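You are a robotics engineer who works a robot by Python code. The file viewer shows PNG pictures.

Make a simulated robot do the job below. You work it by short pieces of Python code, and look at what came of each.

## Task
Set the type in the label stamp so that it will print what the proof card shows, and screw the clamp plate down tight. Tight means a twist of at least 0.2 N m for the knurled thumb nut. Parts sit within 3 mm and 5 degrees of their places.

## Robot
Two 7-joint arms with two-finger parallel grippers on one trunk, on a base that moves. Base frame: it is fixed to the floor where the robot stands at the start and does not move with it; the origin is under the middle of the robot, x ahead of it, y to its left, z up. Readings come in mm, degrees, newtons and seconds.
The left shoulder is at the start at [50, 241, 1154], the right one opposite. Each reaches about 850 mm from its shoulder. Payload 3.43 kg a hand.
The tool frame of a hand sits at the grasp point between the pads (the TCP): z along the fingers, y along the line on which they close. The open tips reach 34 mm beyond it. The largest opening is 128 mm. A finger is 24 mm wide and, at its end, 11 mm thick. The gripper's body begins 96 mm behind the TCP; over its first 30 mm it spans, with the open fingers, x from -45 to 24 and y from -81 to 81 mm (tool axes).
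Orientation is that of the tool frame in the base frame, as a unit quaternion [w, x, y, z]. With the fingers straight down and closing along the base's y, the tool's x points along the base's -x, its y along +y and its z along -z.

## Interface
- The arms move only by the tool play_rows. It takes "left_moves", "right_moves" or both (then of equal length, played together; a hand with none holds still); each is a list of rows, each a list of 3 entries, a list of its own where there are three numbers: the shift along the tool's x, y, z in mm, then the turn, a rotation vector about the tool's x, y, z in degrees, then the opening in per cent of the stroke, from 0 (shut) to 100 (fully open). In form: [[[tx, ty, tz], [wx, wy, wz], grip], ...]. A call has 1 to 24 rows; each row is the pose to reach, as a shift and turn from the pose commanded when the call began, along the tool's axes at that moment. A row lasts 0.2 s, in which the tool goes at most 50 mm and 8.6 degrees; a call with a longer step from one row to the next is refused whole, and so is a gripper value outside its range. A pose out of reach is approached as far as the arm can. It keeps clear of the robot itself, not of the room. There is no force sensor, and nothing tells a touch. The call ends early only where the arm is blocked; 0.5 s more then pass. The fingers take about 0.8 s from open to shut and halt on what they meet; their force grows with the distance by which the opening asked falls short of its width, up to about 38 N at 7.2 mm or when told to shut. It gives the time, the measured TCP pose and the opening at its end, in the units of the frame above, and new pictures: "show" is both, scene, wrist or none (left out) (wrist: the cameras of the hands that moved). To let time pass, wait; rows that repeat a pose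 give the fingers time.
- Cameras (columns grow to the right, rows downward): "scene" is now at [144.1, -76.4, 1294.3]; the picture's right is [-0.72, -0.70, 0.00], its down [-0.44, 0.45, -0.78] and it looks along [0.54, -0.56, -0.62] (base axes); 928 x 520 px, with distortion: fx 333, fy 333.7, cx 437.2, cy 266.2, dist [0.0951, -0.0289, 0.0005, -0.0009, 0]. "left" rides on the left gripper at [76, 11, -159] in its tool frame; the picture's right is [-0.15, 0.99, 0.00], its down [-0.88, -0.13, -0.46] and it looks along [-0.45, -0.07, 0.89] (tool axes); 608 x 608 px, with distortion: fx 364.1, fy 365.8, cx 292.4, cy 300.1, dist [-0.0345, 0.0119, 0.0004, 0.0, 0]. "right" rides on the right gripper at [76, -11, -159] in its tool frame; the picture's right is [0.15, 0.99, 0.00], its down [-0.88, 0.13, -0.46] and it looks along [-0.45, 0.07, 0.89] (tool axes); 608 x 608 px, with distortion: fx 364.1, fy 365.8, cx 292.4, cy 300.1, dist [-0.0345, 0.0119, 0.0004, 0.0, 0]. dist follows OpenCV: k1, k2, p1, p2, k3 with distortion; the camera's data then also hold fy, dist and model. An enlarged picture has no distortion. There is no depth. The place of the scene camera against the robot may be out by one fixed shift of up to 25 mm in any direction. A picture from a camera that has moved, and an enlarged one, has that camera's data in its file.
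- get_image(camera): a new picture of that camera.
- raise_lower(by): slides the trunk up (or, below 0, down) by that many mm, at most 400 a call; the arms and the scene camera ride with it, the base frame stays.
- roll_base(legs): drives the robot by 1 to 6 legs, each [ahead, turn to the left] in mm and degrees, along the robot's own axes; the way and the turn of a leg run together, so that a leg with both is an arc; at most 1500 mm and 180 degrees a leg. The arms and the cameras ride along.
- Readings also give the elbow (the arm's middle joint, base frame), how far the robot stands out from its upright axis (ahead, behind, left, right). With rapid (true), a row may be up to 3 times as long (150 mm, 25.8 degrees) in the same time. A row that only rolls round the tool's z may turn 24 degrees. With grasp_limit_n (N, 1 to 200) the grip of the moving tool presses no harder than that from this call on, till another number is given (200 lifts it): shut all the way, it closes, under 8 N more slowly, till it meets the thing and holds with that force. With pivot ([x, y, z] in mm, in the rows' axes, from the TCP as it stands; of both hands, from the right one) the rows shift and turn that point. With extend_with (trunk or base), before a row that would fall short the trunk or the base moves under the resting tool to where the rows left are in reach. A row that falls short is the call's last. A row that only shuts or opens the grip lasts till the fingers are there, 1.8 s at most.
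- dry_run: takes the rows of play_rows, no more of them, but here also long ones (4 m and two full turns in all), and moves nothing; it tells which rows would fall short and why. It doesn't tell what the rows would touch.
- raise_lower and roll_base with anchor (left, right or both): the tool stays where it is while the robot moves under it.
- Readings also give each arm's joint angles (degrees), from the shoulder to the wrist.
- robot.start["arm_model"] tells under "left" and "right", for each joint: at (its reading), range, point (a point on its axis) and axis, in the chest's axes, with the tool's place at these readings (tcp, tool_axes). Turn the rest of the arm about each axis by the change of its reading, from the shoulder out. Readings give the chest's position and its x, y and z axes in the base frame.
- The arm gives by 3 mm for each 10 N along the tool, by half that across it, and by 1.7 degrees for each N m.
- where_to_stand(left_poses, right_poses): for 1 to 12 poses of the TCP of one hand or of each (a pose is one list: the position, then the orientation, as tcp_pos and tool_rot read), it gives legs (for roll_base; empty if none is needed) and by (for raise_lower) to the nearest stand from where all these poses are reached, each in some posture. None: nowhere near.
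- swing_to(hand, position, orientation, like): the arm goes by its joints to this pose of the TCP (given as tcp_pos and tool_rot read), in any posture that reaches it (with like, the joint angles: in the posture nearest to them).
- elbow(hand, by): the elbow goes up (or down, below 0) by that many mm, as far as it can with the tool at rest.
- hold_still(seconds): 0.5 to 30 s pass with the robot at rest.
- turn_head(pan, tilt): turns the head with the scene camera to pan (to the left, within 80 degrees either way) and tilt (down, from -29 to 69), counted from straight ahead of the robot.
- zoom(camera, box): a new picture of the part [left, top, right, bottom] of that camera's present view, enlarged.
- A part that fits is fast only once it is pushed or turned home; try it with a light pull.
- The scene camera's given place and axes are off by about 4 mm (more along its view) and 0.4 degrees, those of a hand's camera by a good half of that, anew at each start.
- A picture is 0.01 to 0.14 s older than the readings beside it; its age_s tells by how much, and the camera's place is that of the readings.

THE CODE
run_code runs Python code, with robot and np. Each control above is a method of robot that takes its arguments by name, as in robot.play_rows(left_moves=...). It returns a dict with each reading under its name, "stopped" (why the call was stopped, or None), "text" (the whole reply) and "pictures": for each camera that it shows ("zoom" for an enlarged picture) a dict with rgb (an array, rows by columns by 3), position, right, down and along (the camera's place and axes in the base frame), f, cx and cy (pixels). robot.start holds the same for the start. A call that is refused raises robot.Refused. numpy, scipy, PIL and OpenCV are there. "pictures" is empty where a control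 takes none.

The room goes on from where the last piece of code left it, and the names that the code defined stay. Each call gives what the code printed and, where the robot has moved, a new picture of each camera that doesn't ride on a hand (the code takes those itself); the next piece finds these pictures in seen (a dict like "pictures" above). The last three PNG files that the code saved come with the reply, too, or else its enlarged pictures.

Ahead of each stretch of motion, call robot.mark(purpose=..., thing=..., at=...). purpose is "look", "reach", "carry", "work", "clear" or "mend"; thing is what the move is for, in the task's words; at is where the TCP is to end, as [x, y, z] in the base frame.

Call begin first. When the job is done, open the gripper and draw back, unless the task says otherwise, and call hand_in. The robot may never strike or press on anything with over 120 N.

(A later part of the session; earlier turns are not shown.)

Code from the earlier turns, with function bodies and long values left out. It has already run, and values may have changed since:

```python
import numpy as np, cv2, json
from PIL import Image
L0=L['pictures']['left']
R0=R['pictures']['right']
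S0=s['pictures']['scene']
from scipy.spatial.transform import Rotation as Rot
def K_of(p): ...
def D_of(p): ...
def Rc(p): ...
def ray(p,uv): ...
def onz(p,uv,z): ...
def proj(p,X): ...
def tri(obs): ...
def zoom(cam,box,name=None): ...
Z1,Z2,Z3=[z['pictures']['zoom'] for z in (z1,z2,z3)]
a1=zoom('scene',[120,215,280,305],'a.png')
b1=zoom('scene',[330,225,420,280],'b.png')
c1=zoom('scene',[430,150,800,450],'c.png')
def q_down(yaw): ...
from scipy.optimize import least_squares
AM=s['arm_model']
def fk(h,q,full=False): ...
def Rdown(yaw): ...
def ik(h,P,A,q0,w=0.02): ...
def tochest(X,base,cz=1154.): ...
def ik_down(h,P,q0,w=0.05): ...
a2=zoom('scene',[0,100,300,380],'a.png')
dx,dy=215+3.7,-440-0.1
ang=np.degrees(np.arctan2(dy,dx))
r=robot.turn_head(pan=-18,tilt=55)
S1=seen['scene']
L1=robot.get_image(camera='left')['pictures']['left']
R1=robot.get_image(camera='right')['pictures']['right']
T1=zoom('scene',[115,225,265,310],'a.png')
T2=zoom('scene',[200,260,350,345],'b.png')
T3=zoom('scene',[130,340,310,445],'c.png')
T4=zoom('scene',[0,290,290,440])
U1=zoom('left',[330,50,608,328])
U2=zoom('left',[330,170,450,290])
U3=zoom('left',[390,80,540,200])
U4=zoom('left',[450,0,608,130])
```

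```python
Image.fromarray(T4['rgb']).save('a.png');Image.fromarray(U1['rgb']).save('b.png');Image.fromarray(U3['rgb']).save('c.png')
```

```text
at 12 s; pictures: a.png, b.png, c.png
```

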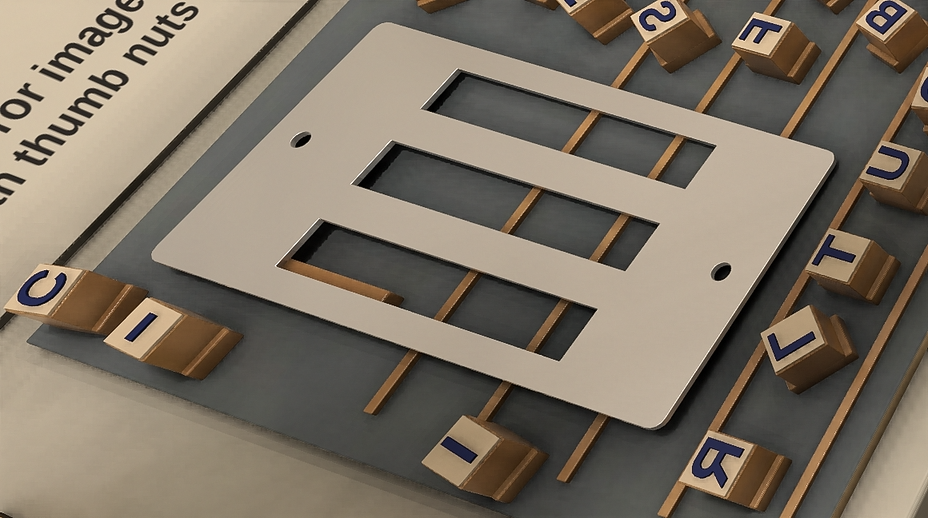

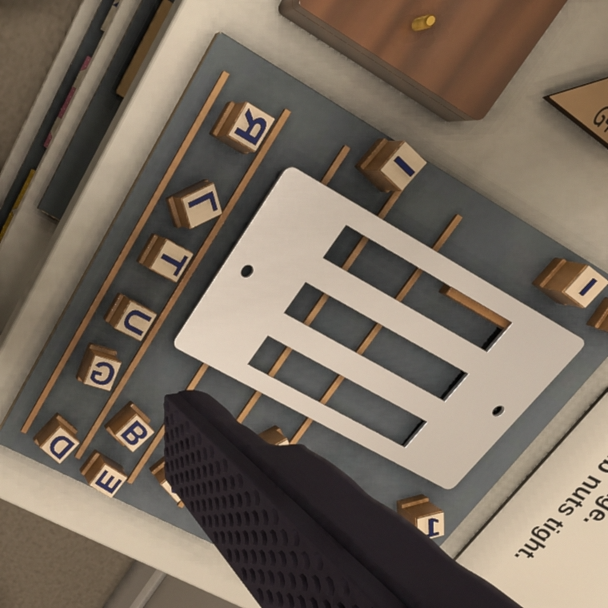

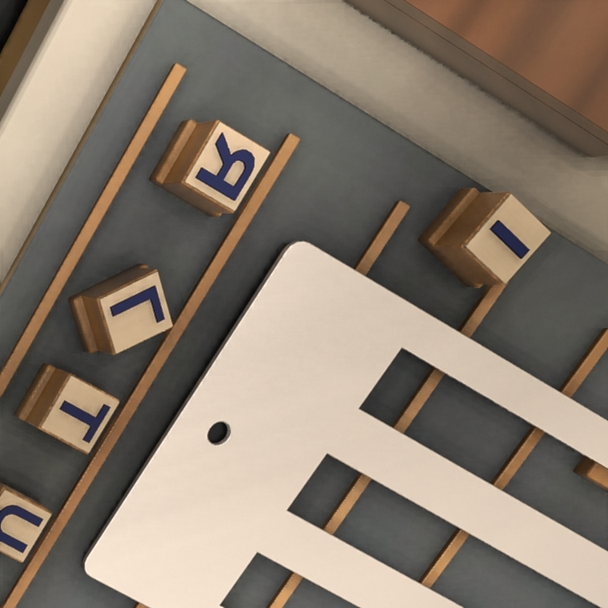

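```python
pairs={'holeN':[(T4,(721,271)),(U1,(247,271)),(Z2,(522,307))],
'holeF':[(T4,(301,140)),(U1,(498,411)),(Z2,(298,166))],
'slotA_NL':[(T4,(560,361)),(U1,(346,226)),(Z2,(414,304))],
'slotC_NR':[(T4,(716,146)),(U1,(247,363)),(Z2,(535,254))],
'slotA_FL':[(T4,(276,265)),(U1,(511,325)),(Z2,(277,210))],
'slotC_FR':[(T4,(459,69)),(U1,(410,447)),(Z2,(390,169))],
'I':[(T3,(119,398)),(U3,(510,239)),(Z2,(367,305))],
'T':[(T3,(652,118)),(U3,(84,416)),(Z2,(610,312))],
}
for k,o in pairs.items():
    print(k,[ (np.round(t[0],1).tolist(),t[1]) for t in (tri(o[:2]),tri([o[0],o[2]]),tri(o[1:]))])
```

```text
holeN [([556.8, -651.9, 804.4], [0.86, 0.86]), ([556.9, -650.6, 807.7], [1.25, 1.25]), ([557.1, -651.9, 806.8], [1.86, 1.86])]
holeF [([745.4, -672.3, 816.6], [3.19, 3.19]), ([758.9, -672.8, 808.9], [1.07, 1.07]), ([755.8, -673.6, 807.2], [4.6, 4.6])]
slotA_NL [([600.0, -610.4, 802.6], [1.9, 1.9]), ([599.5, -608.1, 809.4], [2.25, 2.25]), ([600.0, -610.9, 807.2], [3.63, 3.63])]
slotC_NR [([582.3, -699.6, 809.7], [0.89, 0.89]), ([586.8, -700.2, 806.6], [1.24, 1.24]), ([585.3, -699.8, 807.0], [2.29, 2.29])]
slotA_FL [([722.5, -625.0, 811.5], [3.67, 3.67]), ([726.8, -622.8, 811.9], [0.53, 0.53]), ([726.7, -626.1, 807.9], [3.95, 3.95])]
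slotC_FR [([706.7, -712.6, 814.5], [0.66, 0.66]), ([718.0, -715.7, 805.5], [1.07, 1.07]), ([714.4, -713.4, 807.1], [2.29, 2.29])]
I [([605.6, -574.7, 818.1], [2.53, 2.53]), ([603.6, -572.5, 825.4], [1.07, 1.07]), ([604.6, -576.1, 821.9], [2.96, 2.96])]
T [([507.8, -661.6, 820.4], [0.42, 0.42]), ([506.3, -660.2, 824.7], [0.5, 0.5]), ([507.0, -661.7, 823.7], [0.61, 0.61])]
at 12 s; pictures: none, as the robot has not moved
```

```python
def rectify(p,z,xr,yr,sc=4.0,grid=0):
    # top view: up = +x, left = +y
    W=int((yr[1]-yr[0])*sc);H=int((xr[1]-xr[0])*sc)
    u,v=np.meshgrid(np.arange(W),np.arange(H))
    X=np.stack([xr[1]-v/sc,yr[1]-u/sc,np.full(u.shape,z,float)],-1).reshape(-1,3)
    c=(X-np.array(p['position']))@Rc(p); x=c[:,0]/c[:,2];y=c[:,1]/c[:,2]
    d=D_of(p); r2=x*x+y*y; k=1+d[0]*r2+d[1]*r2*r2
    xd=x*k+2*d[2]*x*y+d[3]*(r2+2*x*x); yd=y*k+d[2]*(r2+2*y*y)+2*d[3]*x*y
    K=K_of(p); mx=(K[0,0]*xd+K[0,2]).reshape(H,W).astype(np.float32); my=(K[1,1]*yd+K[1,2]).reshape(H,W).astype(np.float32)
    im=cv2.remap(np.ascontiguousarray(p['rgb']),mx,my,cv2.INTER_CUBIC)
    if grid:
        for gx in np.arange(np.ceil(xr[0]/grid)*grid,xr[1],grid):
            vv=int(round((xr[1]-gx)*sc)); cv2.line(im,(0,vv),(12,vv),(255,0,0),1); cv2.putText(im,str(int(gx)),(14,vv+4),0,0.4,(255,0,0),1)
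        for gy in np.arange(np.ceil(yr[0]/grid)*grid,yr[1],grid):
            uu=int(round((yr[1]-gy)*sc)); cv2.line(im,(uu,0),(uu,12),(255,0,0),1); cv2.putText(im,str(int(gy)),(uu-16,24),0,0.4,(255,0,0),1)
    return im
def save(im,n): Image.fromarray(im).save(n)
T5=zoom('scene',[0,220,360,480])
save(rectify(T5,806,(470,830),(-850,-540),3,50),'a.png')
save(rectify(U1,806,(470,830),(-850,-540),3,50),'b.png')
```

```text
at 12 s; pictures: a.png, b.png
```

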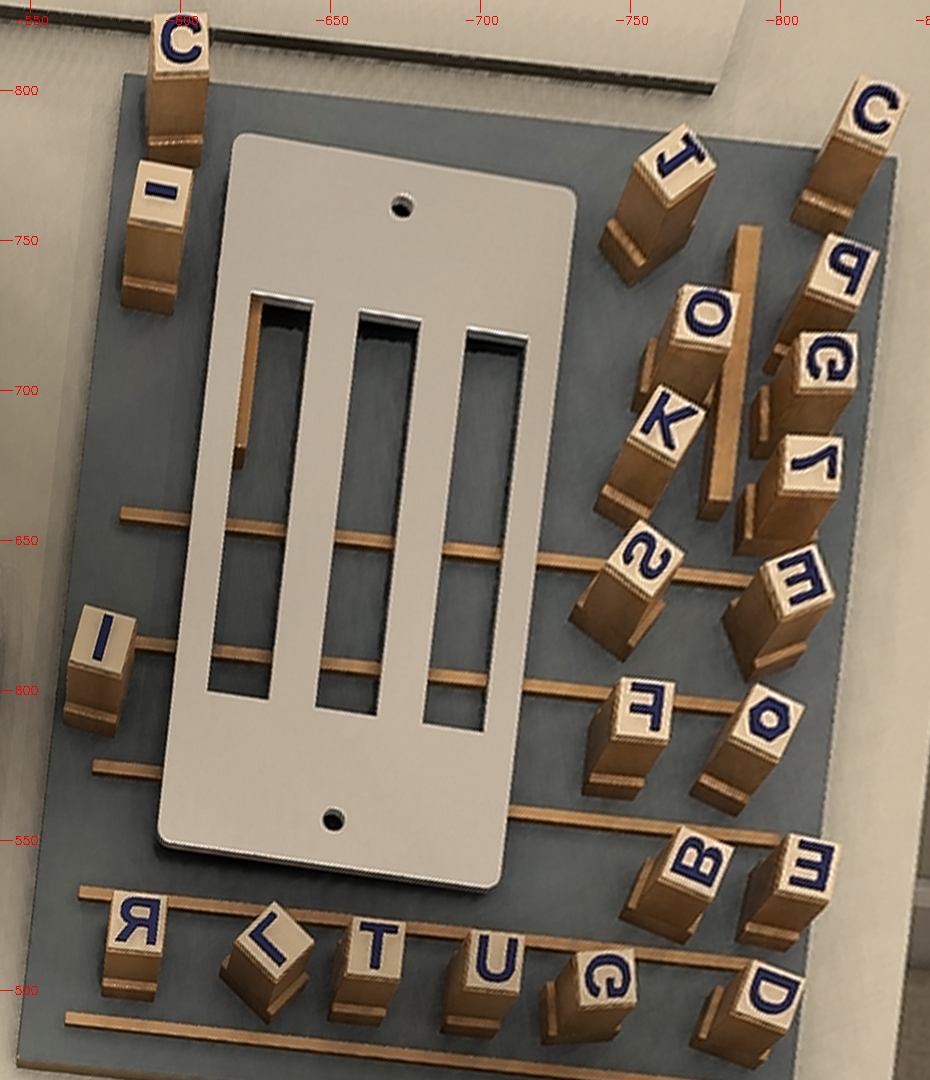

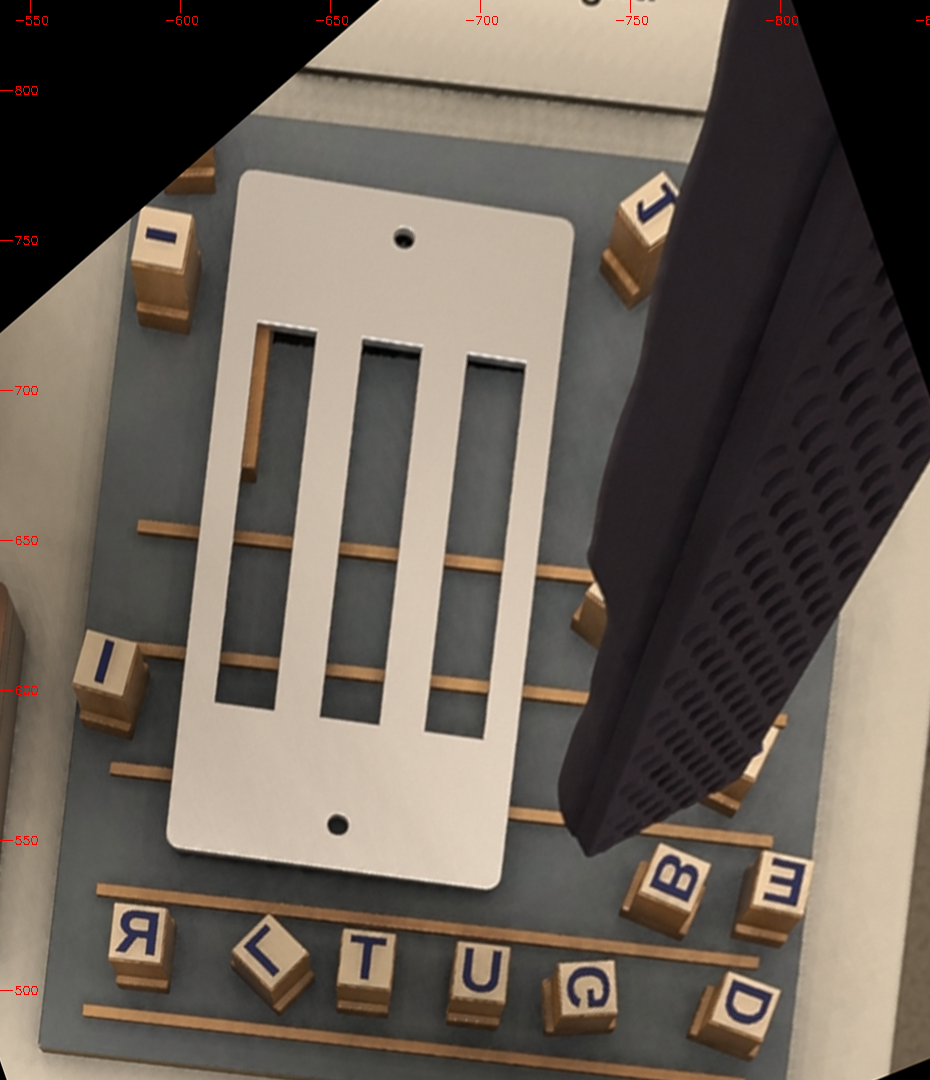

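```python
robot.mark(purpose='look',thing='far thumb nut',at=[377,-728,1128])
r=robot.turn_head(pan=72,tilt=38)
S2=r['pictures']['scene']; print({k:v for k,v in S2.items() if k!='rgb'})
uv=proj(S2,[[1060,-99,795]])[0]; print(uv)
N1=zoom('scene',[uv[0]-75,uv[1]-45,uv[0]+75,uv[1]+45],'a.png')
uv=proj(S2,[[600,-425,806]])[0]; print(uv)
B1=zoom('scene',[uv[0]-160,uv[1]-90,uv[0]+160,min(uv[1]+90,520)],'b.png')
```

```text
{'position': array([ 345.1, -441.2, 1295.7]), 'right': array([ 0.1657, -0.9862,  0.    ]), 'down': array([-0.6064, -0.1019, -0.7886]), 'along': array([ 0.7777,  0.1307, -0.6149]), 'f': 333.0, 'cx': 437.2, 'cy': 266.2, 'fy': 333.7, 'dist': array([ 0.0951, -0.0289,  0.0005, -0.0009,  0.    ]), 'model': 'radial', 'age_s': 0.036}
[356.40409779 239.03271133]
[454.91501206 422.21409263]
at 14 s; pictures: scene, a.png, b.png
```

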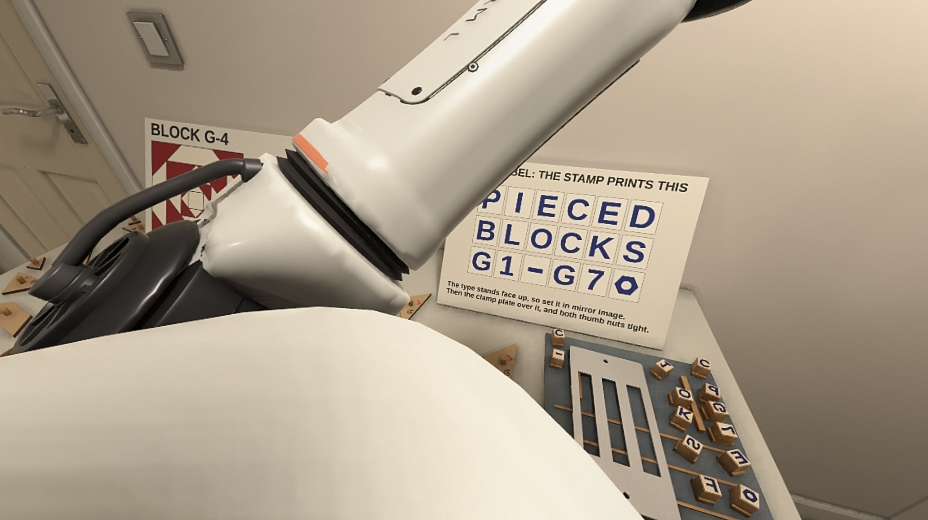

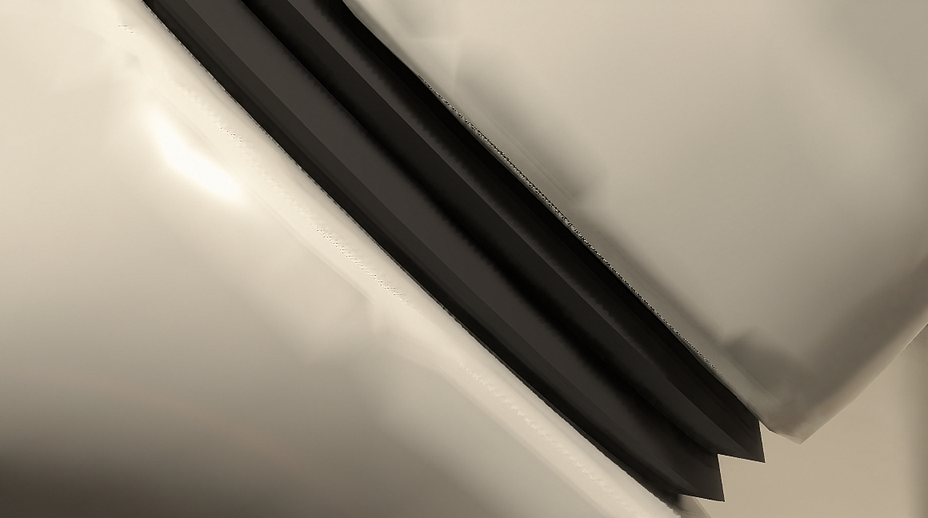

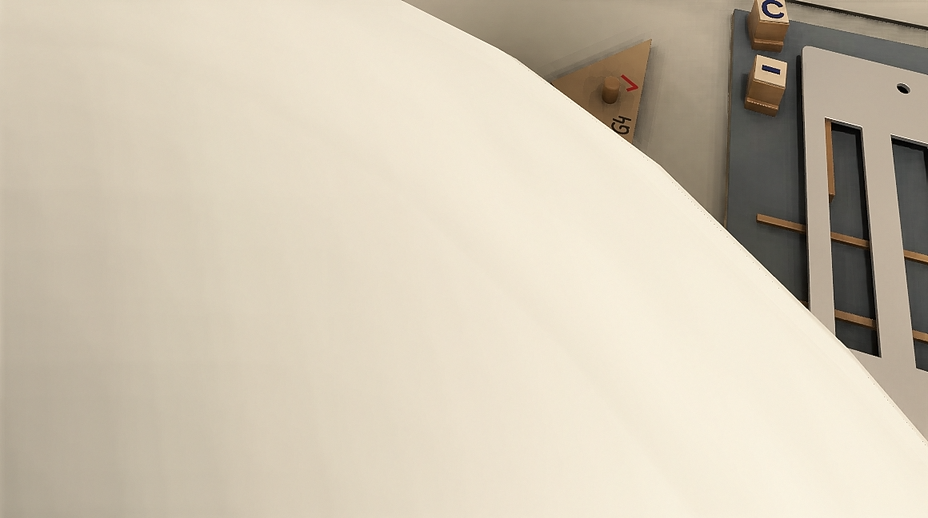

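```python
V1=zoom('scene',[530,320,780,520],'a.png')
X,e=tri([(S2,(709,177)),(Z1,(645,34))]); print('card TR',X.round(),e)
print('card TL',onz(Z1,[(176,118)],X[2]).round())
print('poster bottom',onz(a2,[(150,475),(365,388),(425,364)],785).round())
for z in (1000,1050,1100): print('poster top',z,onz(a2,[(0,172),(198,132),(240,124)],z).round().tolist(),onz(S2,[(146,119),(290,137)],z).round().tolist())
def Rtilt(yaw,tilt):
    # fingers down with tool y at yaw; then lean so that the fingers point away from the camera side (tool -x)
    return Rdown(yaw)@Rot.from_euler('y',-tilt,degrees=True).as_matrix()
print(Rtilt(0,25).round(2))
ST=r
base=ST['robot x, y, heading']; print(base)
def Rz(a): return Rot.from_euler('z',a,degrees=True).as_matrix()
def chest(X,A,st):
    C=np.array(st['chest axes']).T; o=np.array(st['chest position'])
    return C.T@(np.array(X,float)-o), C.T@A
print(np.array(ST['chest axes']))
```

```text
card TR [ 952. -789. 1061.] [1.83, 1.83]
card TL [[1010. -379. 1061.]]
poster bottom [[922. 154. 785.]
 [908. -21. 785.]
 [903. -79. 785.]]
poster top 1000 [[1199.0, 132.0, 1000.0], [1184.0, -18.0, 1000.0], [1179.0, -55.0, 1000.0]] [[1267.0, 575.0, 1000.0], [1215.0, 110.0, 1000.0]]
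poster top 1050 [[1020.0, 97.0, 1050.0], [1008.0, -28.0, 1050.0], [1003.0, -58.0, 1050.0]] [[1111.0, 403.0, 1050.0], [1068.0, 17.0, 1050.0]]
poster top 1100 [[840.0, 61.0, 1100.0], [831.0, -38.0, 1100.0], [827.0, -62.0, 1100.0]] [[955.0, 231.0, 1100.0], [921.0, -76.0, 1100.0]]
[[-0.91  0.    0.42]
 [ 0.    1.    0.  ]
 [-0.42  0.   -0.91]]
[209.1, -398.6, -62.2]
[[ 0.4639 -0.8859  0.    ]
 [ 0.8859  0.4639  0.    ]
 [ 0.      0.      1.    ]]
at 14 s; pictures: a.png
```

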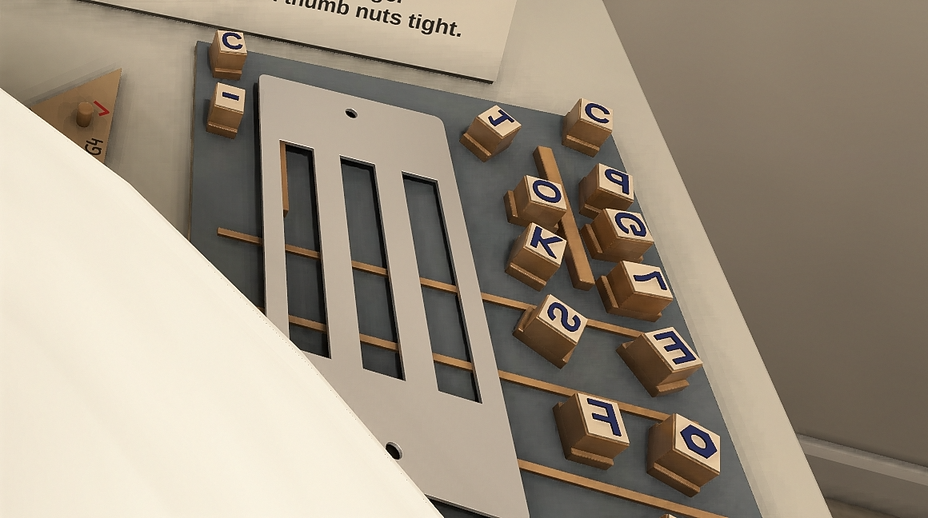

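```python
from scipy.spatial.transform import Slerp
def q2R(q): return Rot.from_quat([q[1],q[2],q[3],q[0]]).as_matrix()
def R2q(A):
    q=Rot.from_matrix(A).as_quat(); return [float(q[3]),float(q[0]),float(q[1]),float(q[2])]
def meas(h,st=None):
    st=st or ST; return np.array(st[h+'_tcp_pos'],float),q2R(st[h+'_tool_rot'])
CMD={h:meas(h) for h in('left','right')}; GR={'left':100.,'right':100.}
def pct(mm): return float(np.clip(mm/128*100,0,100))
def dense_path(P0,A0,g0,wps,blend=40):
    # wps: list of (P,A,g[,speed mm/row]); rotation between waypoints by the short way
    Ps=[np.array(P0,float)]+[np.array(w[0],float) for w in wps]; As=[A0]+[w[1] for w in wps]; gs=[g0]
    for w in wps: gs.append(gs[-1] if w[2] is None else w[2])
    vs=[w[3] if len(w)>3 else 46. for w in wps]
    n=len(wps); cost=[]
    for i in range(n):
        d=np.linalg.norm(Ps[i+1]-Ps[i]); an=np.degrees(Rot.from_matrix(As[i].T@As[i+1]).magnitude())
        cost.append(max(d/vs[i],an/7.9,1e-3))
    return Ps,As,gs,np.r_[0,np.cumsum(cost)]
def make_rows(h,wps,smooth=0.8,nmin=1):
    P0,A0=CMD[h]; Ps,As,gs,T=dense_path(P0,A0,GR[h],wps)
    sl=Slerp(T,Rot.from_matrix(np.array(As))); Ps=np.array(Ps)
    N=max(int(np.ceil(T[-1]+smooth)),nmin); w=smooth*T[-1]/max(N-smooth,1e-6) if N>smooth else 0
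    out=[]
    for k in range(1,N+1):
        tk=k*(T[-1]+w)/N
        ts=np.clip(tk-np.linspace(0,w,9),0,T[-1])
        P=np.array([np.interp(ts,T,Ps[:,j]).mean() for j in range(3)]); A=sl(ts).mean().as_matrix(); g=float(np.interp(ts,T,gs).mean())
        out.append((P,A,g))
    out[-1]=(Ps[-1],As[-1],gs[-1]); return out
def rel_rows(h,poses):
    P0,A0=CMD[h]
    return [[[float(v) for v in A0.T@(P-P0)],[float(v) for v in np.degrees(Rot.from_matrix(A0.T@A).as_rotvec())],float(np.clip(g,0,100))] for P,A,g in poses]
def dry(h,wps):
    ps=make_rows(h,wps); idx=np.unique(np.linspace(0,len(ps)-1,min(24,len(ps))).round().astype(int))
    r=robot.dry_run(**{h+'_moves':rel_rows(h,[ps[i] for i in idx])}); print(len(ps),'rows:',r['text']); return r
LOG=[]
def play(poses,verbose=True,**kw):
    # poses: dict hand -> list of (P,A,g)
    global ST
    n=max(len(v) for v in poses.values())
    poses={h:v+[v[-1]]*(n-len(v)) for h,v in poses.items()}
    for i in range(0,n,24):
        ch={h:v[i:i+24] for h,v in poses.items()}
        r=robot.play_rows(**{h+'_moves':rel_rows(h,v) for h,v in ch.items()},**kw); ST=r
        for h,v in ch.items(): CMD[h]=(v[-1][0].copy(),v[-1][1].copy()); GR[h]=v[-1][2]
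        if r['stopped']:
            print('STOPPED',r['text'])
            for h in ch: CMD[h]=meas(h)
            return r
    if verbose:
        for h in poses: rep(h)
    return r
def yaw_of(A): return np.degrees(np.arctan2(-A[0,1],A[1,1]))
def rep(h):
    P,A=meas(h); e=np.degrees(Rot.from_matrix(A@CMD[h][1].T).as_rotvec())
    print(h,'t',ST['time'],'P',P,'dP',(P-CMD[h][0]).round(1),'dR',e.round(2),'yaw %.1f'%yaw_of(A),'open',ST[h+'_opening'],'q',ST[h+'_joint angles'],'cz',ST['chest position'][2])
def go(h,wps,smooth=0.8,nmin=1,**kw): return play({h:make_rows(h,wps,smooth,nmin)},**kw)
def snap(cam): return robot.get_image(camera=cam)['pictures'][cam]
wps=[((620,-580,1090),Rtilt(-25,12),None),((800,-350,1030),Rtilt(12,24),pct(70)),((900,-200,960),Rtilt(30,30),pct(60))]
dry('left',wps)
```

```text
18 rows: left hand would fall short: row 10, 11, 12, 13, 14, 15, 16, 17, 18 (row 10: joint 6 at its end (1 is at the shoulder); short by 7.0 mm and 1.0 degrees; another posture of the arm reaches the last pose; with extend_with the robot looks for a place from which the rows are in reach)
at 14 s; pictures: scene
```

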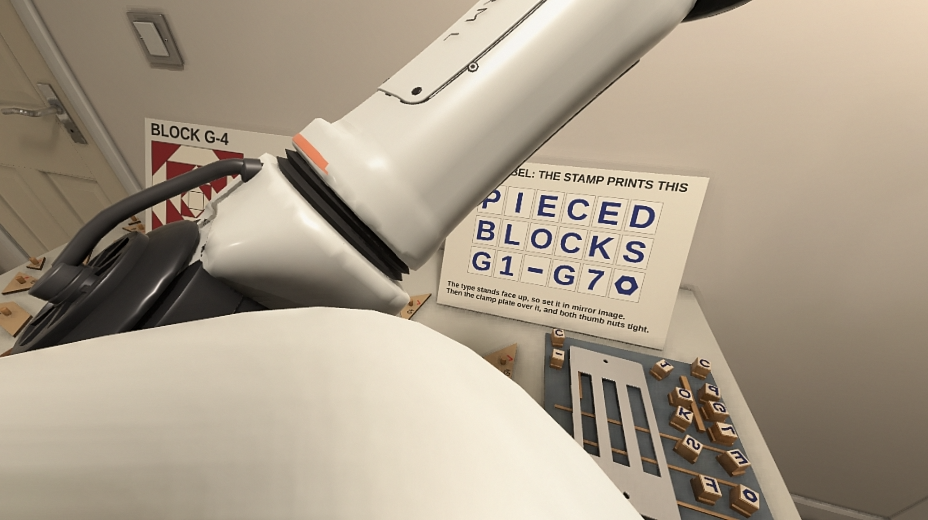

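```python
def ikw(h,X,A,q0,st=None,w=0.02):
    P,B=chest(X,A,st or ST); return ik(h,P,B,np.array(q0,float),w)
def world_pts(h,q,st=None):
    st=st or ST; C=np.array(st['chest axes']).T; o=np.array(st['chest position'])
    P,A,pp=fk(h,q,True); return C@P+o,C@A,[C@x+o for x in pp]
rng=np.random.default_rng(0)
rgL=np.array(AM['left']['range'])
for name,X,A in (('grasp',(1050,-105,812),Rtilt(30,30)),('hover',(900,-200,960),Rtilt(30,30))):
    print(name)
    for i in range(14):
        q,e=ikw('left',X,A,rng.uniform(rgL[:,0],rgL[:,1]),w=0.005)
        if e<1: print('  ',q.round().astype(int).tolist(),round(e,2),'elbow',world_pts('left',q)[2][3].round())
q=np.array(ST['left_joint angles'])
for P,A,g in make_rows('left',wps):
    q,e=ikw('left',P,A,q); print(P.round(),q.round().astype(int).tolist(),round(e,1))
```

```text
grasp
   [47, 102, -99, 60, 97, -33, 60] 0.03 elbow [ 699. -155. 1184.]
   [-14, 51, 64, 60, -161, 74, -151] 0.0 elbow [ 650. -182.  976.]
   [88, 54, 120, 60, -89, -37, -29] 0.01 elbow [ 752. -357. 1139.]
   [118, 65, 127, 60, -135, -20, -14] 0.0 elbow [ 749. -294. 1200.]
   [62, 47, 108, 60, -62, -55, -22] 0.0 elbow [ 735. -372. 1057.]
   [38, 102, -94, 60, -79, 31, -121] 0.0 elbow [ 702. -161. 1190.]
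   [167, 129, -116, 60, 18, -75, 29] 0.0 elbow [ 651. -184.  975.]
   [0, 103, -71, 60, -59, 23, -127] 0.0 elbow [ 717. -193. 1207.]
   [69, 104, -111, 60, 88, -38, 60] 0.0 elbow [ 689. -140. 1168.]
   [120, 65, 127, 60, 40, 19, 169] 0.01 elbow [ 748. -289. 1202.]
   [107, 61, 126, 60, 65, 25, 156] 0.02 elbow [ 752. -320. 1184.]
hover
   [160, 28, 108, 115, 11, 4, -169] 0.0 elbow [ 632. -341. 1401.]
   [167, 30, 109, 115, 123, -8, 75] 0.0 elbow [ 625. -307. 1406.]
   [7, 144, -70, 115, -87, 25, -86] 0.0 elbow [ 608. -218. 1394.]
   [45, 135, -75, 115, 77, -56, 90] 0.04 elbow [ 586.  -97. 1303.]
   [90, 17, 88, 115, 110, 69, 137] 0.0 elbow [ 677. -534. 1154.]
   [162, 28, 108, 115, -14, 5, -145] 0.0 elbow [ 630. -332. 1403.]
   [63, 20, 79, 115, -56, -93, -32] 0.01 elbow [ 673. -496. 1029.]
   [-38, 46, 76, 115, 36, -112, 55] 0.0 elbow [ 598. -113.  994.]
   [158, 27, 108, 115, 34, 5, 169] 0.0 elbow [ 634. -351. 1399.]
   [158, 27, 108, 115, 34, 5, 169] 0.0 elbow [ 634. -351. 1399.]
   [126, 20, 100, 115, 93, 35, 128] 0.0 elbow [ 661. -478. 1318.]
   [64, 131, -80, 115, -110, 70, -94] 0.0 elbow [ 581.  -65. 1240.]
[ 400. -714. 1124.] [123, 17, -90, 97, -59, 96, -96] 0.0
[ 438. -691. 1118.] [124, 25, -91, 104, -60, 96, -91] 0.0
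[ 477. -668. 1112.] [126, 33, -93, 111, -61, 96, -87] 0.0
[ 515. -644. 1106.] [127, 41, -95, 116, -63, 97, -84] 0.0
[ 553. -621. 1100.] [128, 49, -96, 121, -66, 99, -82] 0.0
[ 592. -597. 1094.] [129, 57, -98, 124, -69, 101, -81] 0.0
[ 627. -571. 1088.] [130, 65, -99, 127, -72, 104, -80] 0.0
[ 654. -536. 1079.] [131, 73, -100, 131, -76, 108, -79] 0.0
[ 682. -501. 1069.] [134, 82, -103, 134, -79, 112, -80] 0.0
[ 709. -466. 1060.] [167, 85, -139, 134, -84, 112, -80] 14.2
[ 736. -431. 1051.] [167, 84, -144, 132, -89, 112, -77] 46.6
[ 764. -396. 1042.] [161, 86, -144, 127, -96, 112, -78] 78.1
[ 791. -361. 1033.] [104, 113, -78, 134, -101, 112, -94] 0.0
[ 816. -326. 1019.] [103, 119, -80, 131, -107, 108, -98] 0.0
[ 839. -291. 1003.] [101, 124, -83, 128, -112, 103, -101] 0.0
[ 863. -256.  986.] [101, 127, -87, 124, -117, 99, -103] 0.0
[ 886. -221.  970.] [100, 129, -90, 119, -120, 94, -104] 0.0
[ 900. -200.  960.] [100, 130, -92, 115, -122, 91, -105] 0.0
at 14 s; pictures: none, as the robot has not moved
```

```python
wps=[((640,-640,1030),Rtilt(-40,25),None),((820,-370,980),Rtilt(5,38),pct(70)),((930,-190,920),Rtilt(28,35),pct(50))]
dry('left',wps)
dry('left',wps+[((1045,-108,812),Rtilt(28,35),pct(50))])
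q=np.array(ST['left_joint angles'])
for P,A,g in make_rows('left',wps+[((1045,-108,812),Rtilt(28,35),pct(50))]):
    q,e=ikw('left',P,A,q); print(P.round(),q.round().astype(int).tolist(),round(e,1),world_pts('left',q)[2][3].round())
```

```text
20 rows: left hand would fall short: row 12, 13 (row 12: joint 4 at its end (1 is at the shoulder); short by 44.0 mm and 6.0 degrees; another posture of the arm reaches the last pose; with extend_with the robot looks for a place from which the rows are in reach)
23 rows: left hand would fall short: row 11, 12, 13 (row 11: joint 4 at its end (1 is at the shoulder); short by 23.0 mm and 3.0 degrees; another posture of the arm reaches the last pose; with extend_with the robot looks for a place from which the rows are in reach)
[ 402. -720. 1118.] [123, 17, -90, 97, -60, 95, -97] 0.0 [ 625. -522. 1317.]
[ 443. -706. 1103.] [123, 25, -93, 105, -65, 93, -94] 0.0 [ 655. -494. 1312.]
[ 484. -693. 1088.] [123, 32, -95, 113, -69, 92, -92] 0.0 [ 681. -464. 1303.]
[ 525. -679. 1073.] [123, 40, -97, 119, -75, 91, -90] 0.0 [ 703. -432. 1291.]
[ 566. -665. 1057.] [123, 47, -100, 124, -82, 91, -89] 0.0 [ 721. -398. 1275.]
[ 607. -651. 1042.] [123, 55, -103, 129, -89, 90, -89] 0.0 [ 735. -363. 1255.]
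[ 644. -632. 1029.] [122, 63, -106, 132, -96, 91, -89] 0.0 [ 743. -327. 1235.]
[ 670. -595. 1022.] [123, 71, -107, 137, -100, 95, -87] 0.0 [ 745. -290. 1216.]
[ 695. -557. 1015.] [123, 79, -108, 141, -104, 98, -86] 0.0 [ 741. -251. 1193.]
[ 720. -519. 1008.] [121, 86, -107, 141, -107, 102, -88] 7.8 [ 733. -218. 1170.]
[ 746. -481. 1001.] [117, 94, -103, 141, -111, 104, -90] 12.6 [ 717. -184. 1149.]
[ 771. -444.  994.] [111, 103, -99, 141, -116, 104, -93] 13.4 [ 695. -148. 1135.]
[ 796. -406.  987.] [107, 111, -97, 141, -121, 101, -94] 9.8 [ 667. -116. 1127.]
[ 821. -368.  979.] [105, 118, -98, 141, -128, 98, -95] 1.3 [ 635.  -88. 1119.]
[ 844. -331.  967.] [104, 124, -99, 137, -130, 94, -98] 0.0 [ 612.  -72. 1114.]
[ 867. -293.  954.] [104, 127, -99, 131, -131, 90, -100] 0.0 [ 595.  -62. 1111.]
[ 890. -255.  942.] [104, 129, -100, 125, -132, 87, -102] 0.0 [ 586.  -57. 1109.]
[ 913. -217.  929.] [104, 130, -101, 117, -132, 84, -104] 0.0 [ 582.  -56. 1107.]
[ 938. -185.  912.] [104, 129, -104, 109, -133, 80, -106] 0.0 [ 586.  -58. 1106.]
[ 968. -163.  885.] [106, 127, -108, 99, -133, 72, -109] 0.0 [ 596.  -64. 1103.]
[ 997. -142.  857.] [108, 124, -114, 89, -132, 65, -112] 0.0 [ 612.  -75. 1099.]
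[1027. -121.  829.] [111, 120, -120, 76, -130, 57, -116] 0.0 [ 632.  -90. 1095.]
[1045. -108.  812.] [115, 116, -126, 68, -126, 52, -119] 0.0 [ 646. -103. 1093.]
at 14 s; pictures: scene
```

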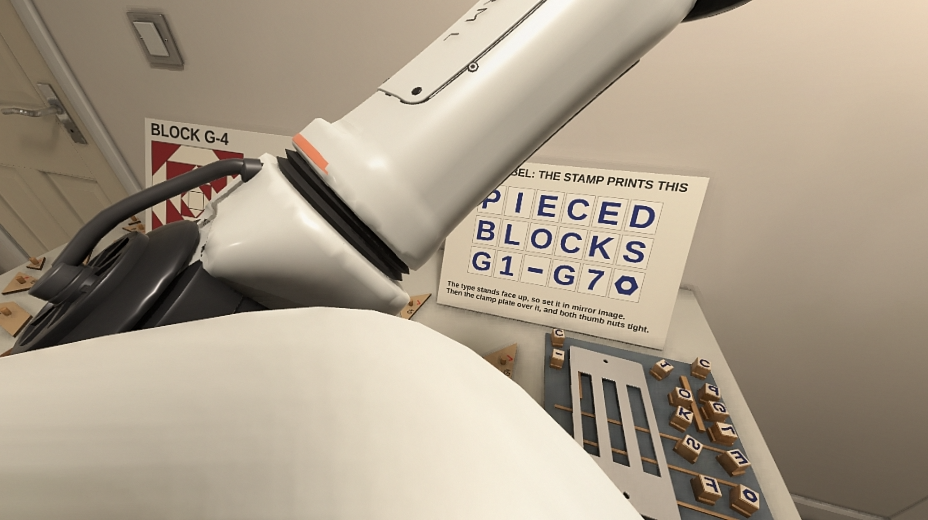

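```python
wps=[((620,-670,1050),Rtilt(-45,16),None),((780,-510,1000),Rtilt(-18,25),pct(90)),((865,-340,970),Rtilt(8,28),pct(70)),((930,-195,925),Rtilt(28,32),pct(55))]
r=dry('left',wps)
print(r.keys())
if 'fall short' not in r['text'] :
    robot.mark(purpose='reach',thing='far thumb nut',at=[930,-195,925])
    go('left',wps)
    L2=snap('left'); save(L2['rgb'],'a.png')
```

```text
20 rows: every row is in reach
dict_keys(['stopped', 'text', 'every row is in reach', 'pictures'])
left t 18.5 P [ 929.6 -194.9  925.2] dP [-0.4  0.1  0.2] dR [-0.2  -0.36 -0.14] yaw 27.9 open 60.2 q [113.1, 129.8, -102.7, 109.9, -132.1, 88.3, -111.2] cz 1155.3
at 19 s; pictures: scene, a.png
```

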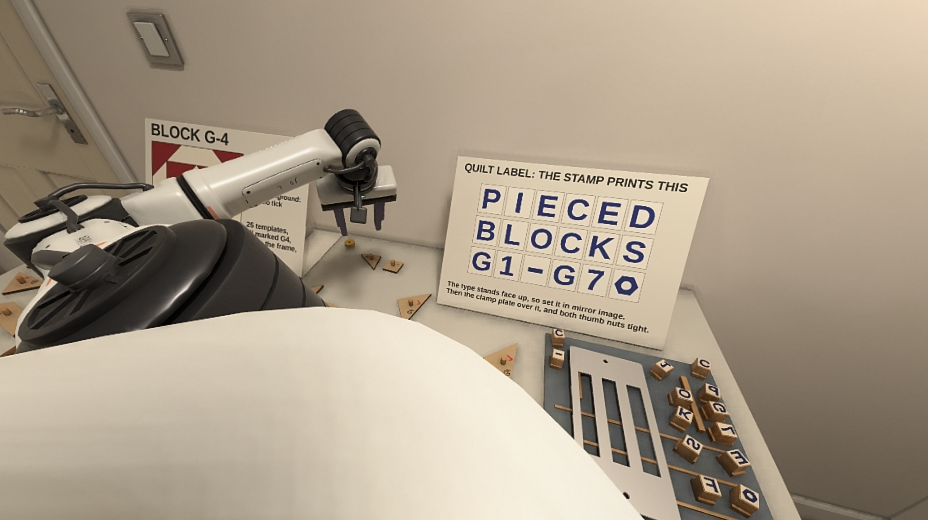

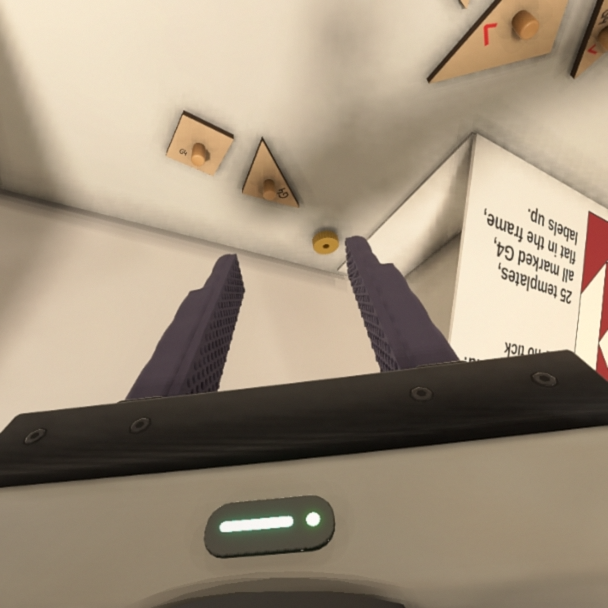

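```python
S3=seen['scene']
rr=robot.get_image(camera='left'); print(rr['text'])
N2=zoom('left',[275,190,377,292],'a.png'); N1=zoom('scene',[275,180,430,290],'b.png'); N3=zoom('scene',[270,90,450,260],'c.png')
```

```text
taken
at 19 s; pictures: a.png, b.png, c.png
```

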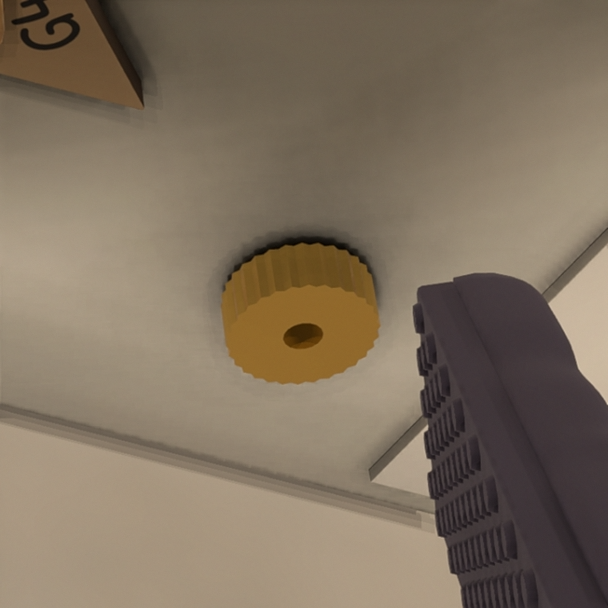

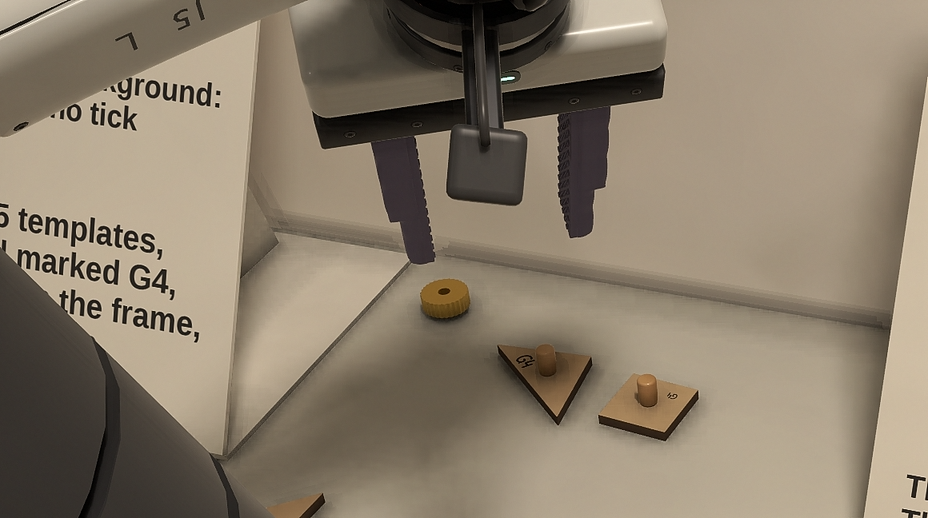

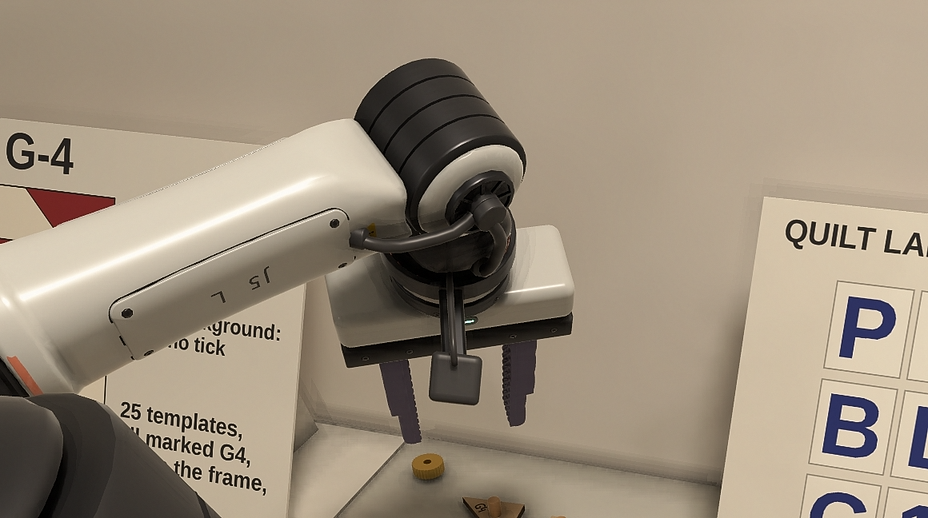

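```python
print('nut',tri([(N2,(303,336)),(N1,(444,291))]),tri([(N2,(303,336)),(a1,(268,250))]),tri([(N1,(444,291)),(a1,(268,250))]))
print('poster corner',tri([(L2,(476,132)),(N1,(226,458))]))
print('poster rear',tri([(N2,(371,472)),(N1,(409,263))]))
print('tri tip',tri([(N2,(143,107)),(N1,(498,346)),(a1,(419,255))]))
for z in (785,790,795,800):
    P=onz(N2,[(303,336),(223,336),(380,328),(300,286),(300,384)],z); print(z,P[0].round(1),np.linalg.norm(P[1]-P[2]).round(1),np.linalg.norm(P[3]-P[4]).round(1), 'hole',np.linalg.norm(np.diff(onz(N2,[(283,337),(323,335)],z),axis=0)).round(1))
for z in (775,780,785):
    print(z,'wall',onz(L2,[(0,190),(200,238),(330,272)],z).round().tolist(),'poster',onz(L2,[(476,132),(608,212),(337,268)],z).round().tolist())
# poster's edge as the meeting line of two planes
n1=np.cross(*ray(L2,[(476,132),(450,340)])); n2=np.cross(*ray(N1,[(226,458),(258,20)]))
for z in (785,850,900,950,1000,1045):
    xy=np.linalg.solve([n1[:2],n2[:2]],[n1@L2['position']-n1[2]*z,n2@N1['position']-n2[2]*z]); print(z,xy.round())
```

```text
nut (array([1018.08984014, -108.99625822,  811.44656899]), [10.26, 10.26]) (array([1043.22265522, -102.59290824,  795.72802786]), [8.35, 8.35]) (array([1018.57930959,  -98.43644986,  815.67146012]), [1.71, 1.71])
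poster corner (array([898.97886168, -30.3777193 , 775.5516476 ]), [9.81, 9.81])
poster rear (array([1146.07073409,  -21.71810794,  735.1443427 ]), [10.81, 10.81])
tri tip (array([ 992.69113083, -144.45200055,  800.33685505]), [11.47, 7.2, 5.78])
785 [1044.3 -103.8  785. ] 27.1 26.5 hole 6.9
790 [1038.9 -107.   790. ] 26.5 25.9 hole 6.8
795 [1033.5 -110.2  795. ] 25.9 25.4 hole 6.6
800 [1028.1 -113.4  800. ] 25.3 24.8 hole 6.5
775 wall [[1062.0, -390.0, 775.0], [1078.0, -226.0, 775.0], [1097.0, -72.0, 775.0]] poster [[896.0, -43.0, 775.0], [922.0, 166.0, 775.0], [1087.0, -68.0, 775.0]]
780 wall [[1056.0, -387.0, 780.0], [1072.0, -226.0, 780.0], [1091.0, -76.0, 780.0]] poster [[894.0, -47.0, 780.0], [919.0, 157.0, 780.0], [1081.0, -72.0, 780.0]]
785 wall [[1051.0, -384.0, 785.0], [1066.0, -227.0, 785.0], [1084.0, -80.0, 785.0]] poster [[892.0, -52.0, 785.0], [916.0, 149.0, 785.0], [1075.0, -75.0, 785.0]]
785 [959.   3.]
850 [997.  -0.]
900 [1026.   -3.]
950 [1055.   -6.]
1000 [1084.   -9.]
1045 [1110.  -11.]
at 19 s; pictures: none, as the robot has not moved
```

```python
def tag(ps,cam,head):
    for p in ps: p['cam']=cam; p['head']=head
tag([S0,Z1,Z2,Z3,a1,b1,a2,c1],'scene',-0.1); tag([S1,T1,T2,T3,T4,T5,S2,V1,S3,N1,N3],'scene',-62.4)
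tag([L0,L1,U1,U2,U3,U4,L2,N2],'left',0); tag([R0,R1],'right',0)
OBS=dict(pairs)
OBS['holeN']=OBS['holeN']+[(T3,(493,144)),(U3,(219,433)),(V1,(393,451))]
OBS['holeF']=OBS['holeF']+[(V1,(351,114))]
OBS['slotA_FL']=OBS['slotA_FL']+[(V1,(279,140))]
OBS['slotC_FR']=OBS['slotC_FR']+[(V1,(438,180))]
OBS['slotC_NR']=OBS['slotC_NR']+[(V1,(481,403))]
OBS['nut2']=[(N2,(303,336)),(N1,(444,291)),(a1,(268,250))]
OBS['pc']=[(L2,(476,132)),(N1,(226,458))]
OBS['pr']=[(N2,(371,472)),(N1,(409,263))]
OBS['tritip']=[(N2,(143,107)),(N1,(498,346)),(a1,(419,255))]
OBS['peg1']=[(L2,(268,193)),(N1,(545,351)),(a1,(510,209))]
OBS['peg2']=[(L2,(198,159)),(N1,(646,381)),(a1,(672,165))]
OBS['cardTR']=[(S2,(709,177)),(Z1,(645,34))]
OBS['cardTL']=[(N3,(763,197)),(Z1,(176,118))]
OBS['studR']=[(U1,(431,20)),(Z3,(621,120)),(Z2,(330,368))]
OBS['ribend']=[(T3,(412,490)),(U3,(293,136)),(Z2,(451,397))]
OBS['G6tip']=[(L0,(339,299)),(S0,(145,468))]
OBS['chair1']=[(c1,(334,417)),(S1,(414,375)),(R0,(125,170)),(R1,(359,244)),(L1,(283,200))]
OBS['chair2']=[(c1,(505,417)),(S1,(499,317)),(R0,(24,52)),(R1,(250,258)),(L1,(183,246))]
OBS['pkNR']=[(Z3,(626,217)),(L0,(15.5,333)),(R0,(202.5,355))]
CAL={'shift':np.zeros(3),'scene':np.zeros(6),'left':np.zeros(6),'right':np.zeros(6)}
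def cor(p,cal=None):
    cal=cal or CAL; c=cal[p['cam']]; M=Rc(p); pos=np.array(p['position'],float)+M@c[:3]
    if p['cam']=='scene': pos=pos+Rz(p['head'])@cal['shift']
    M=M@Rot.from_rotvec(np.radians(c[3:])).as_matrix()
    q=dict(p); q.update(position=pos,right=M[:,0],down=M[:,1],along=M[:,2]); return q
def bundle(OBS,extra=None,verbose=True):
    names=list(OBS); X0=np.array([tri([(cor(p),uv) for p,uv in OBS[n]])[0] for n in names])
    pics={id(p):p for n in names for p,_ in OBS[n]}
    def unpack(x): return {'shift':x[:3],'scene':x[3:9],'left':x[9:15],'right':x[15:21]},x[21:].reshape(-1,3)
    def f(x):
        cal,X=unpack(x); cp={k:cor(p,cal) for k,p in pics.items()}; res=[]
        for n,Xi in zip(names,X):
            for p,uv in OBS[n]:
                sg=np.hypot(0.8,p['f']*0.0008); res+=list((proj(cp[id(p)],Xi)[0]-uv)/sg)
        res+=list(cal['shift']/13)+list(cal['scene']/[2.5,2.5,4,.3,.3,.3])+list(cal['left']/[1.5,1.5,2.5,.17,.17,.17])+list(cal['right']/[1.5,1.5,2.5,.17,.17,.17])
        if extra: res+=list(extra(cal,dict(zip(names,X))))
        return np.array(res)
    r=least_squares(f,np.r_[CAL['shift'],CAL['scene'],CAL['left'],CAL['right'],X0.ravel()],loss='soft_l1',f_scale=1.5)
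    cal,X=unpack(r.x); sd=np.sqrt(np.diag(np.linalg.inv(r.jac.T@r.jac)))
    if verbose:
        for k,v in cal.items(): print(k,v.round(2))
        print('sd',sd[:21].round(2)); i=0
        for j,(n,Xi) in enumerate(zip(names,X)):
            m=2*len(OBS[n]); print(n,Xi.round(1),sd[21+3*j:24+3*j].round(1),np.abs(r.fun[i:i+m]).max().round(1)); i+=m
    return cal,dict(zip(names,X))
cal,PT=bundle(OBS)
```

```text
shift [ 7.05  7.19 -7.4 ]
scene [ 1.01  8.49  8.53 -0.11  0.6   0.11]
left [ 0.2   0.25  7.35  0.36 -0.17  0.06]
right [-0.26 -0.99  1.71  0.15  0.03  0.35]
sd [0.35 0.92 4.74 1.07 3.37 3.51 0.08 0.09 0.08 1.19 1.32 1.64 0.13 0.12
 0.11 1.43 1.49 2.53 0.11 0.12 0.18]
holeN [ 560.4 -653.8  784.7] [1.8 1.1 2.3] 1.0
holeF [ 760.6 -677.1  786.1] [2.8 1.3 2.5] 1.0
slotA_NL [ 603.2 -612.1  785.1] [2.1 1.1 2.7] 1.9
slotC_NR [ 589.6 -703.5  783.8] [2.  1.2 2.4] 0.5
slotA_FL [ 731.7 -627.6  787.2] [2.4 1.2 2.4] 1.4
slotC_FR [ 719.2 -719.   784.2] [2.6 1.4 2.6] 4.7
I [ 608.3 -576.3  801.5] [1.8 1.  2.2] 0.6
T [ 510.5 -663.4  801.8] [1.6 1.1 2.4] 1.8
nut2 [1048.8 -102.7  779.9] [2.3 2.1 2.4] 0.4
pc [898.6 -45.9 775. ] [1.7 2.3 2.8] 0.6
pr [1121.9  -47.6  746.3] [9.5 6.1 7.7] 0.1
tritip [1013.7 -145.4  772.4] [2.2 1.9 2.5] 0.3
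peg1 [ 993.5 -180.9  787.5] [2.7 1.9 2.6] 1.6
peg2 [ 975.4 -240.2  788.9] [2.3 1.6 2.5] 0.8
cardTR [ 971.6 -808.8 1035.5] [6.3 4.3 2.7] 0.6
cardTL [1015.5 -383.  1037.4] [3.5 1.7 2.1] 0.2
studR [ 578.2 -516.1  807.4] [1.6 1.1 2.1] 0.5
ribend [ 541.1 -570.   777.8] [1.6 1.  2.3] 0.4
G6tip [553.5  43.9 788.8] [ 7.5  3.1 10.6] 3.0
chair1 [ 402.4 -917.6  -17.1] [3.  4.3 9.9] 1.5
chair2 [  100.6 -1201.9   -13.2] [2.4 6.1 9.6] 1.8
pkNR [ 536.  -475.6  793.2] [3.  2.7 3.9] 1.1
at 19 s; pictures: none, as the robot has not moved
```

```python
for p in [S0,Z1,Z2,Z3,a1,b1,a2,c1,L0,R0]: p['stand']='s0'
CAL['s0']=np.zeros(3)
PRI={'shift':np.full(3,13.),'scene':np.array([2.5,2.5,4,.3,.3,.3]),'left':np.array([1.5,1.5,2.5,.17,.17,.17]),'right':np.array([1.5,1.5,2.5,.17,.17,.17]),'s0':np.array([10,10,.6])}
def cor(p,cal=None):
    cal=cal or CAL; c=cal[p['cam']]; M=Rc(p); pos=np.array(p['position'],float)+M@c[:3]
    if p['cam']=='scene': pos=pos+Rz(p['head'])@cal['shift']
    M=M@Rot.from_rotvec(np.radians(c[3:6])).as_matrix()
    if p.get('stand') in cal:
        d=cal[p['stand']]; G=Rz(d[2]); pos=G@pos+[d[0],d[1],0]; M=G@M
    q=dict(p); q.update(position=pos,right=M[:,0],down=M[:,1],along=M[:,2]); return q
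def bundle(OBS,extra=None,verbose=True,pri=None):
    pri=pri or PRI; keys=list(pri); cut=np.cumsum([0]+[len(pri[k]) for k in keys]); nc=cut[-1]
    names=list(OBS); X0=np.array([tri([(cor(p),uv) for p,uv in OBS[n]])[0] for n in names])
    pics={id(p):p for n in names for p,_ in OBS[n]}
    def unpack(x):
        cal=dict(CAL); cal.update({k:x[cut[i]:cut[i+1]] for i,k in enumerate(keys)}); return cal,x[nc:].reshape(-1,3)
    def f(x):
        cal,X=unpack(x); cp={k:cor(p,cal) for k,p in pics.items()}; res=[]
        for n,Xi in zip(names,X):
            for p,uv in OBS[n]:
                sg=np.hypot(0.8,p['f']*0.0008); res+=list((proj(cp[id(p)],Xi)[0]-uv)/sg)
        for k in keys: res+=list(cal[k]/pri[k])
        if extra: res+=list(extra(cal,dict(zip(names,X))))
        return np.array(res)
    r=least_squares(f,np.r_[np.concatenate([CAL.get(k,np.zeros(len(pri[k]))) for k in keys]),X0.ravel()],loss='soft_l1',f_scale=1.5)
    cal,X=unpack(r.x); sd=np.sqrt(np.diag(np.linalg.inv(r.jac.T@r.jac)))
    if verbose:
        print('cost',r.cost)
        for i,k in enumerate(keys): print(k,cal[k].round(2),'sd',sd[cut[i]:cut[i+1]].round(2))
        i=0
        for j,(n,Xi) in enumerate(zip(names,X)):
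            m=2*len(OBS[n]); print(n,Xi.round(1),sd[nc+3*j:nc+3+3*j].round(1),np.abs(r.fun[i:i+m]).max().round(1)); i+=m
    return cal,dict(zip(names,X))
cal,PT=bundle(OBS)
F1=zoom('left',[190,215,400,425],'a.png')
print(proj(F1,[meas('left')[0]+meas('left')[1]@np.array(v) for v in ([12,30,34],[-12,30,34],[12,-30,34],[-12,-30,34],[12,35,34],[12,-35,34])]).round())
```

```text
cost 38.868408209731754
shift [10.85  6.57 -5.18] sd [0.96 1.32 5.14]
scene [ 1.42  9.03  6.78  0.01  0.32 -0.1 ] sd [1.07 3.73 3.8  0.1  0.1  0.09]
left [-0.05  0.77  3.53  0.08  0.01 -0.07] sd [1.18 1.34 1.75 0.13 0.11 0.11]
right [ 0.47  0.79  0.77 -0.11  0.13  0.13] sd [1.49 1.5  2.3  0.12 0.14 0.16]
s0 [-3.89 -8.01  0.01] sd [2.32 3.44 0.14]
holeN [ 559.4 -654.   793.8] [1.7 1.2 3.1] 0.7
holeF [ 758.3 -676.2  795. ] [2.6 1.5 3.1] 1.0
slotA_NL [ 601.6 -612.5  794. ] [2.  1.2 3.3] 1.8
slotC_NR [ 588.9 -703.1  792.7] [1.9 1.4 3.2] 0.6
slotA_FL [ 729.3 -627.2  796.1] [2.4 1.3 3.1] 1.4
slotC_FR [ 717.5 -717.9  793. ] [2.5 1.6 3.2] 4.7
I [ 606.5 -577.   810.2] [1.8 1.2 3. ] 0.5
T [ 509.9 -663.6  810.9] [1.6 1.2 3.2] 1.7
nut2 [1043.1 -105.   787.2] [3.1 2.1 3. ] 0.4
pc [895.9 -47.5 779.6] [1.9 2.2 2.9] 0.2
pr [1119.7  -47.5  750.8] [10.4  6.5  8.3] 0.5
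tritip [1008.1 -147.6  780. ] [3.  1.9 3.2] 0.7
peg1 [ 987.8 -182.9  795.1] [3.2 1.8 3.2] 1.2
peg2 [ 970.4 -241.6  796.5] [2.8 1.5 3.1] 0.3
cardTR [ 967.9 -805.4 1042.4] [6.6 4.5 3.1] 0.1
cardTL [1011.  -383.5 1043.2] [3.9 1.7 2.5] 0.4
studR [ 576.3 -517.4  815.9] [1.6 1.2 3. ] 0.4
ribend [ 539.9 -571.1  786.7] [1.5 1.1 3.1] 0.4
G6tip [550.4  37.7 794.1] [ 8.3  3.7 11.1] 3.3
chair1 [ 406.6 -920.    -6.2] [ 3.1  4.7 10.4] 1.5
chair2 [  108.1 -1203.4    -1.4] [ 3.1  6.7 10.3] 1.5
pkNR [ 535.1 -479.5  799.8] [3.2 3.  4.1] 0.9
[[443.  70.]
 [453. 184.]
 [136. 114.]
 [161. 224.]
 [469.  67.]
 [111. 117.]]
at 19 s; pictures: a.png
```

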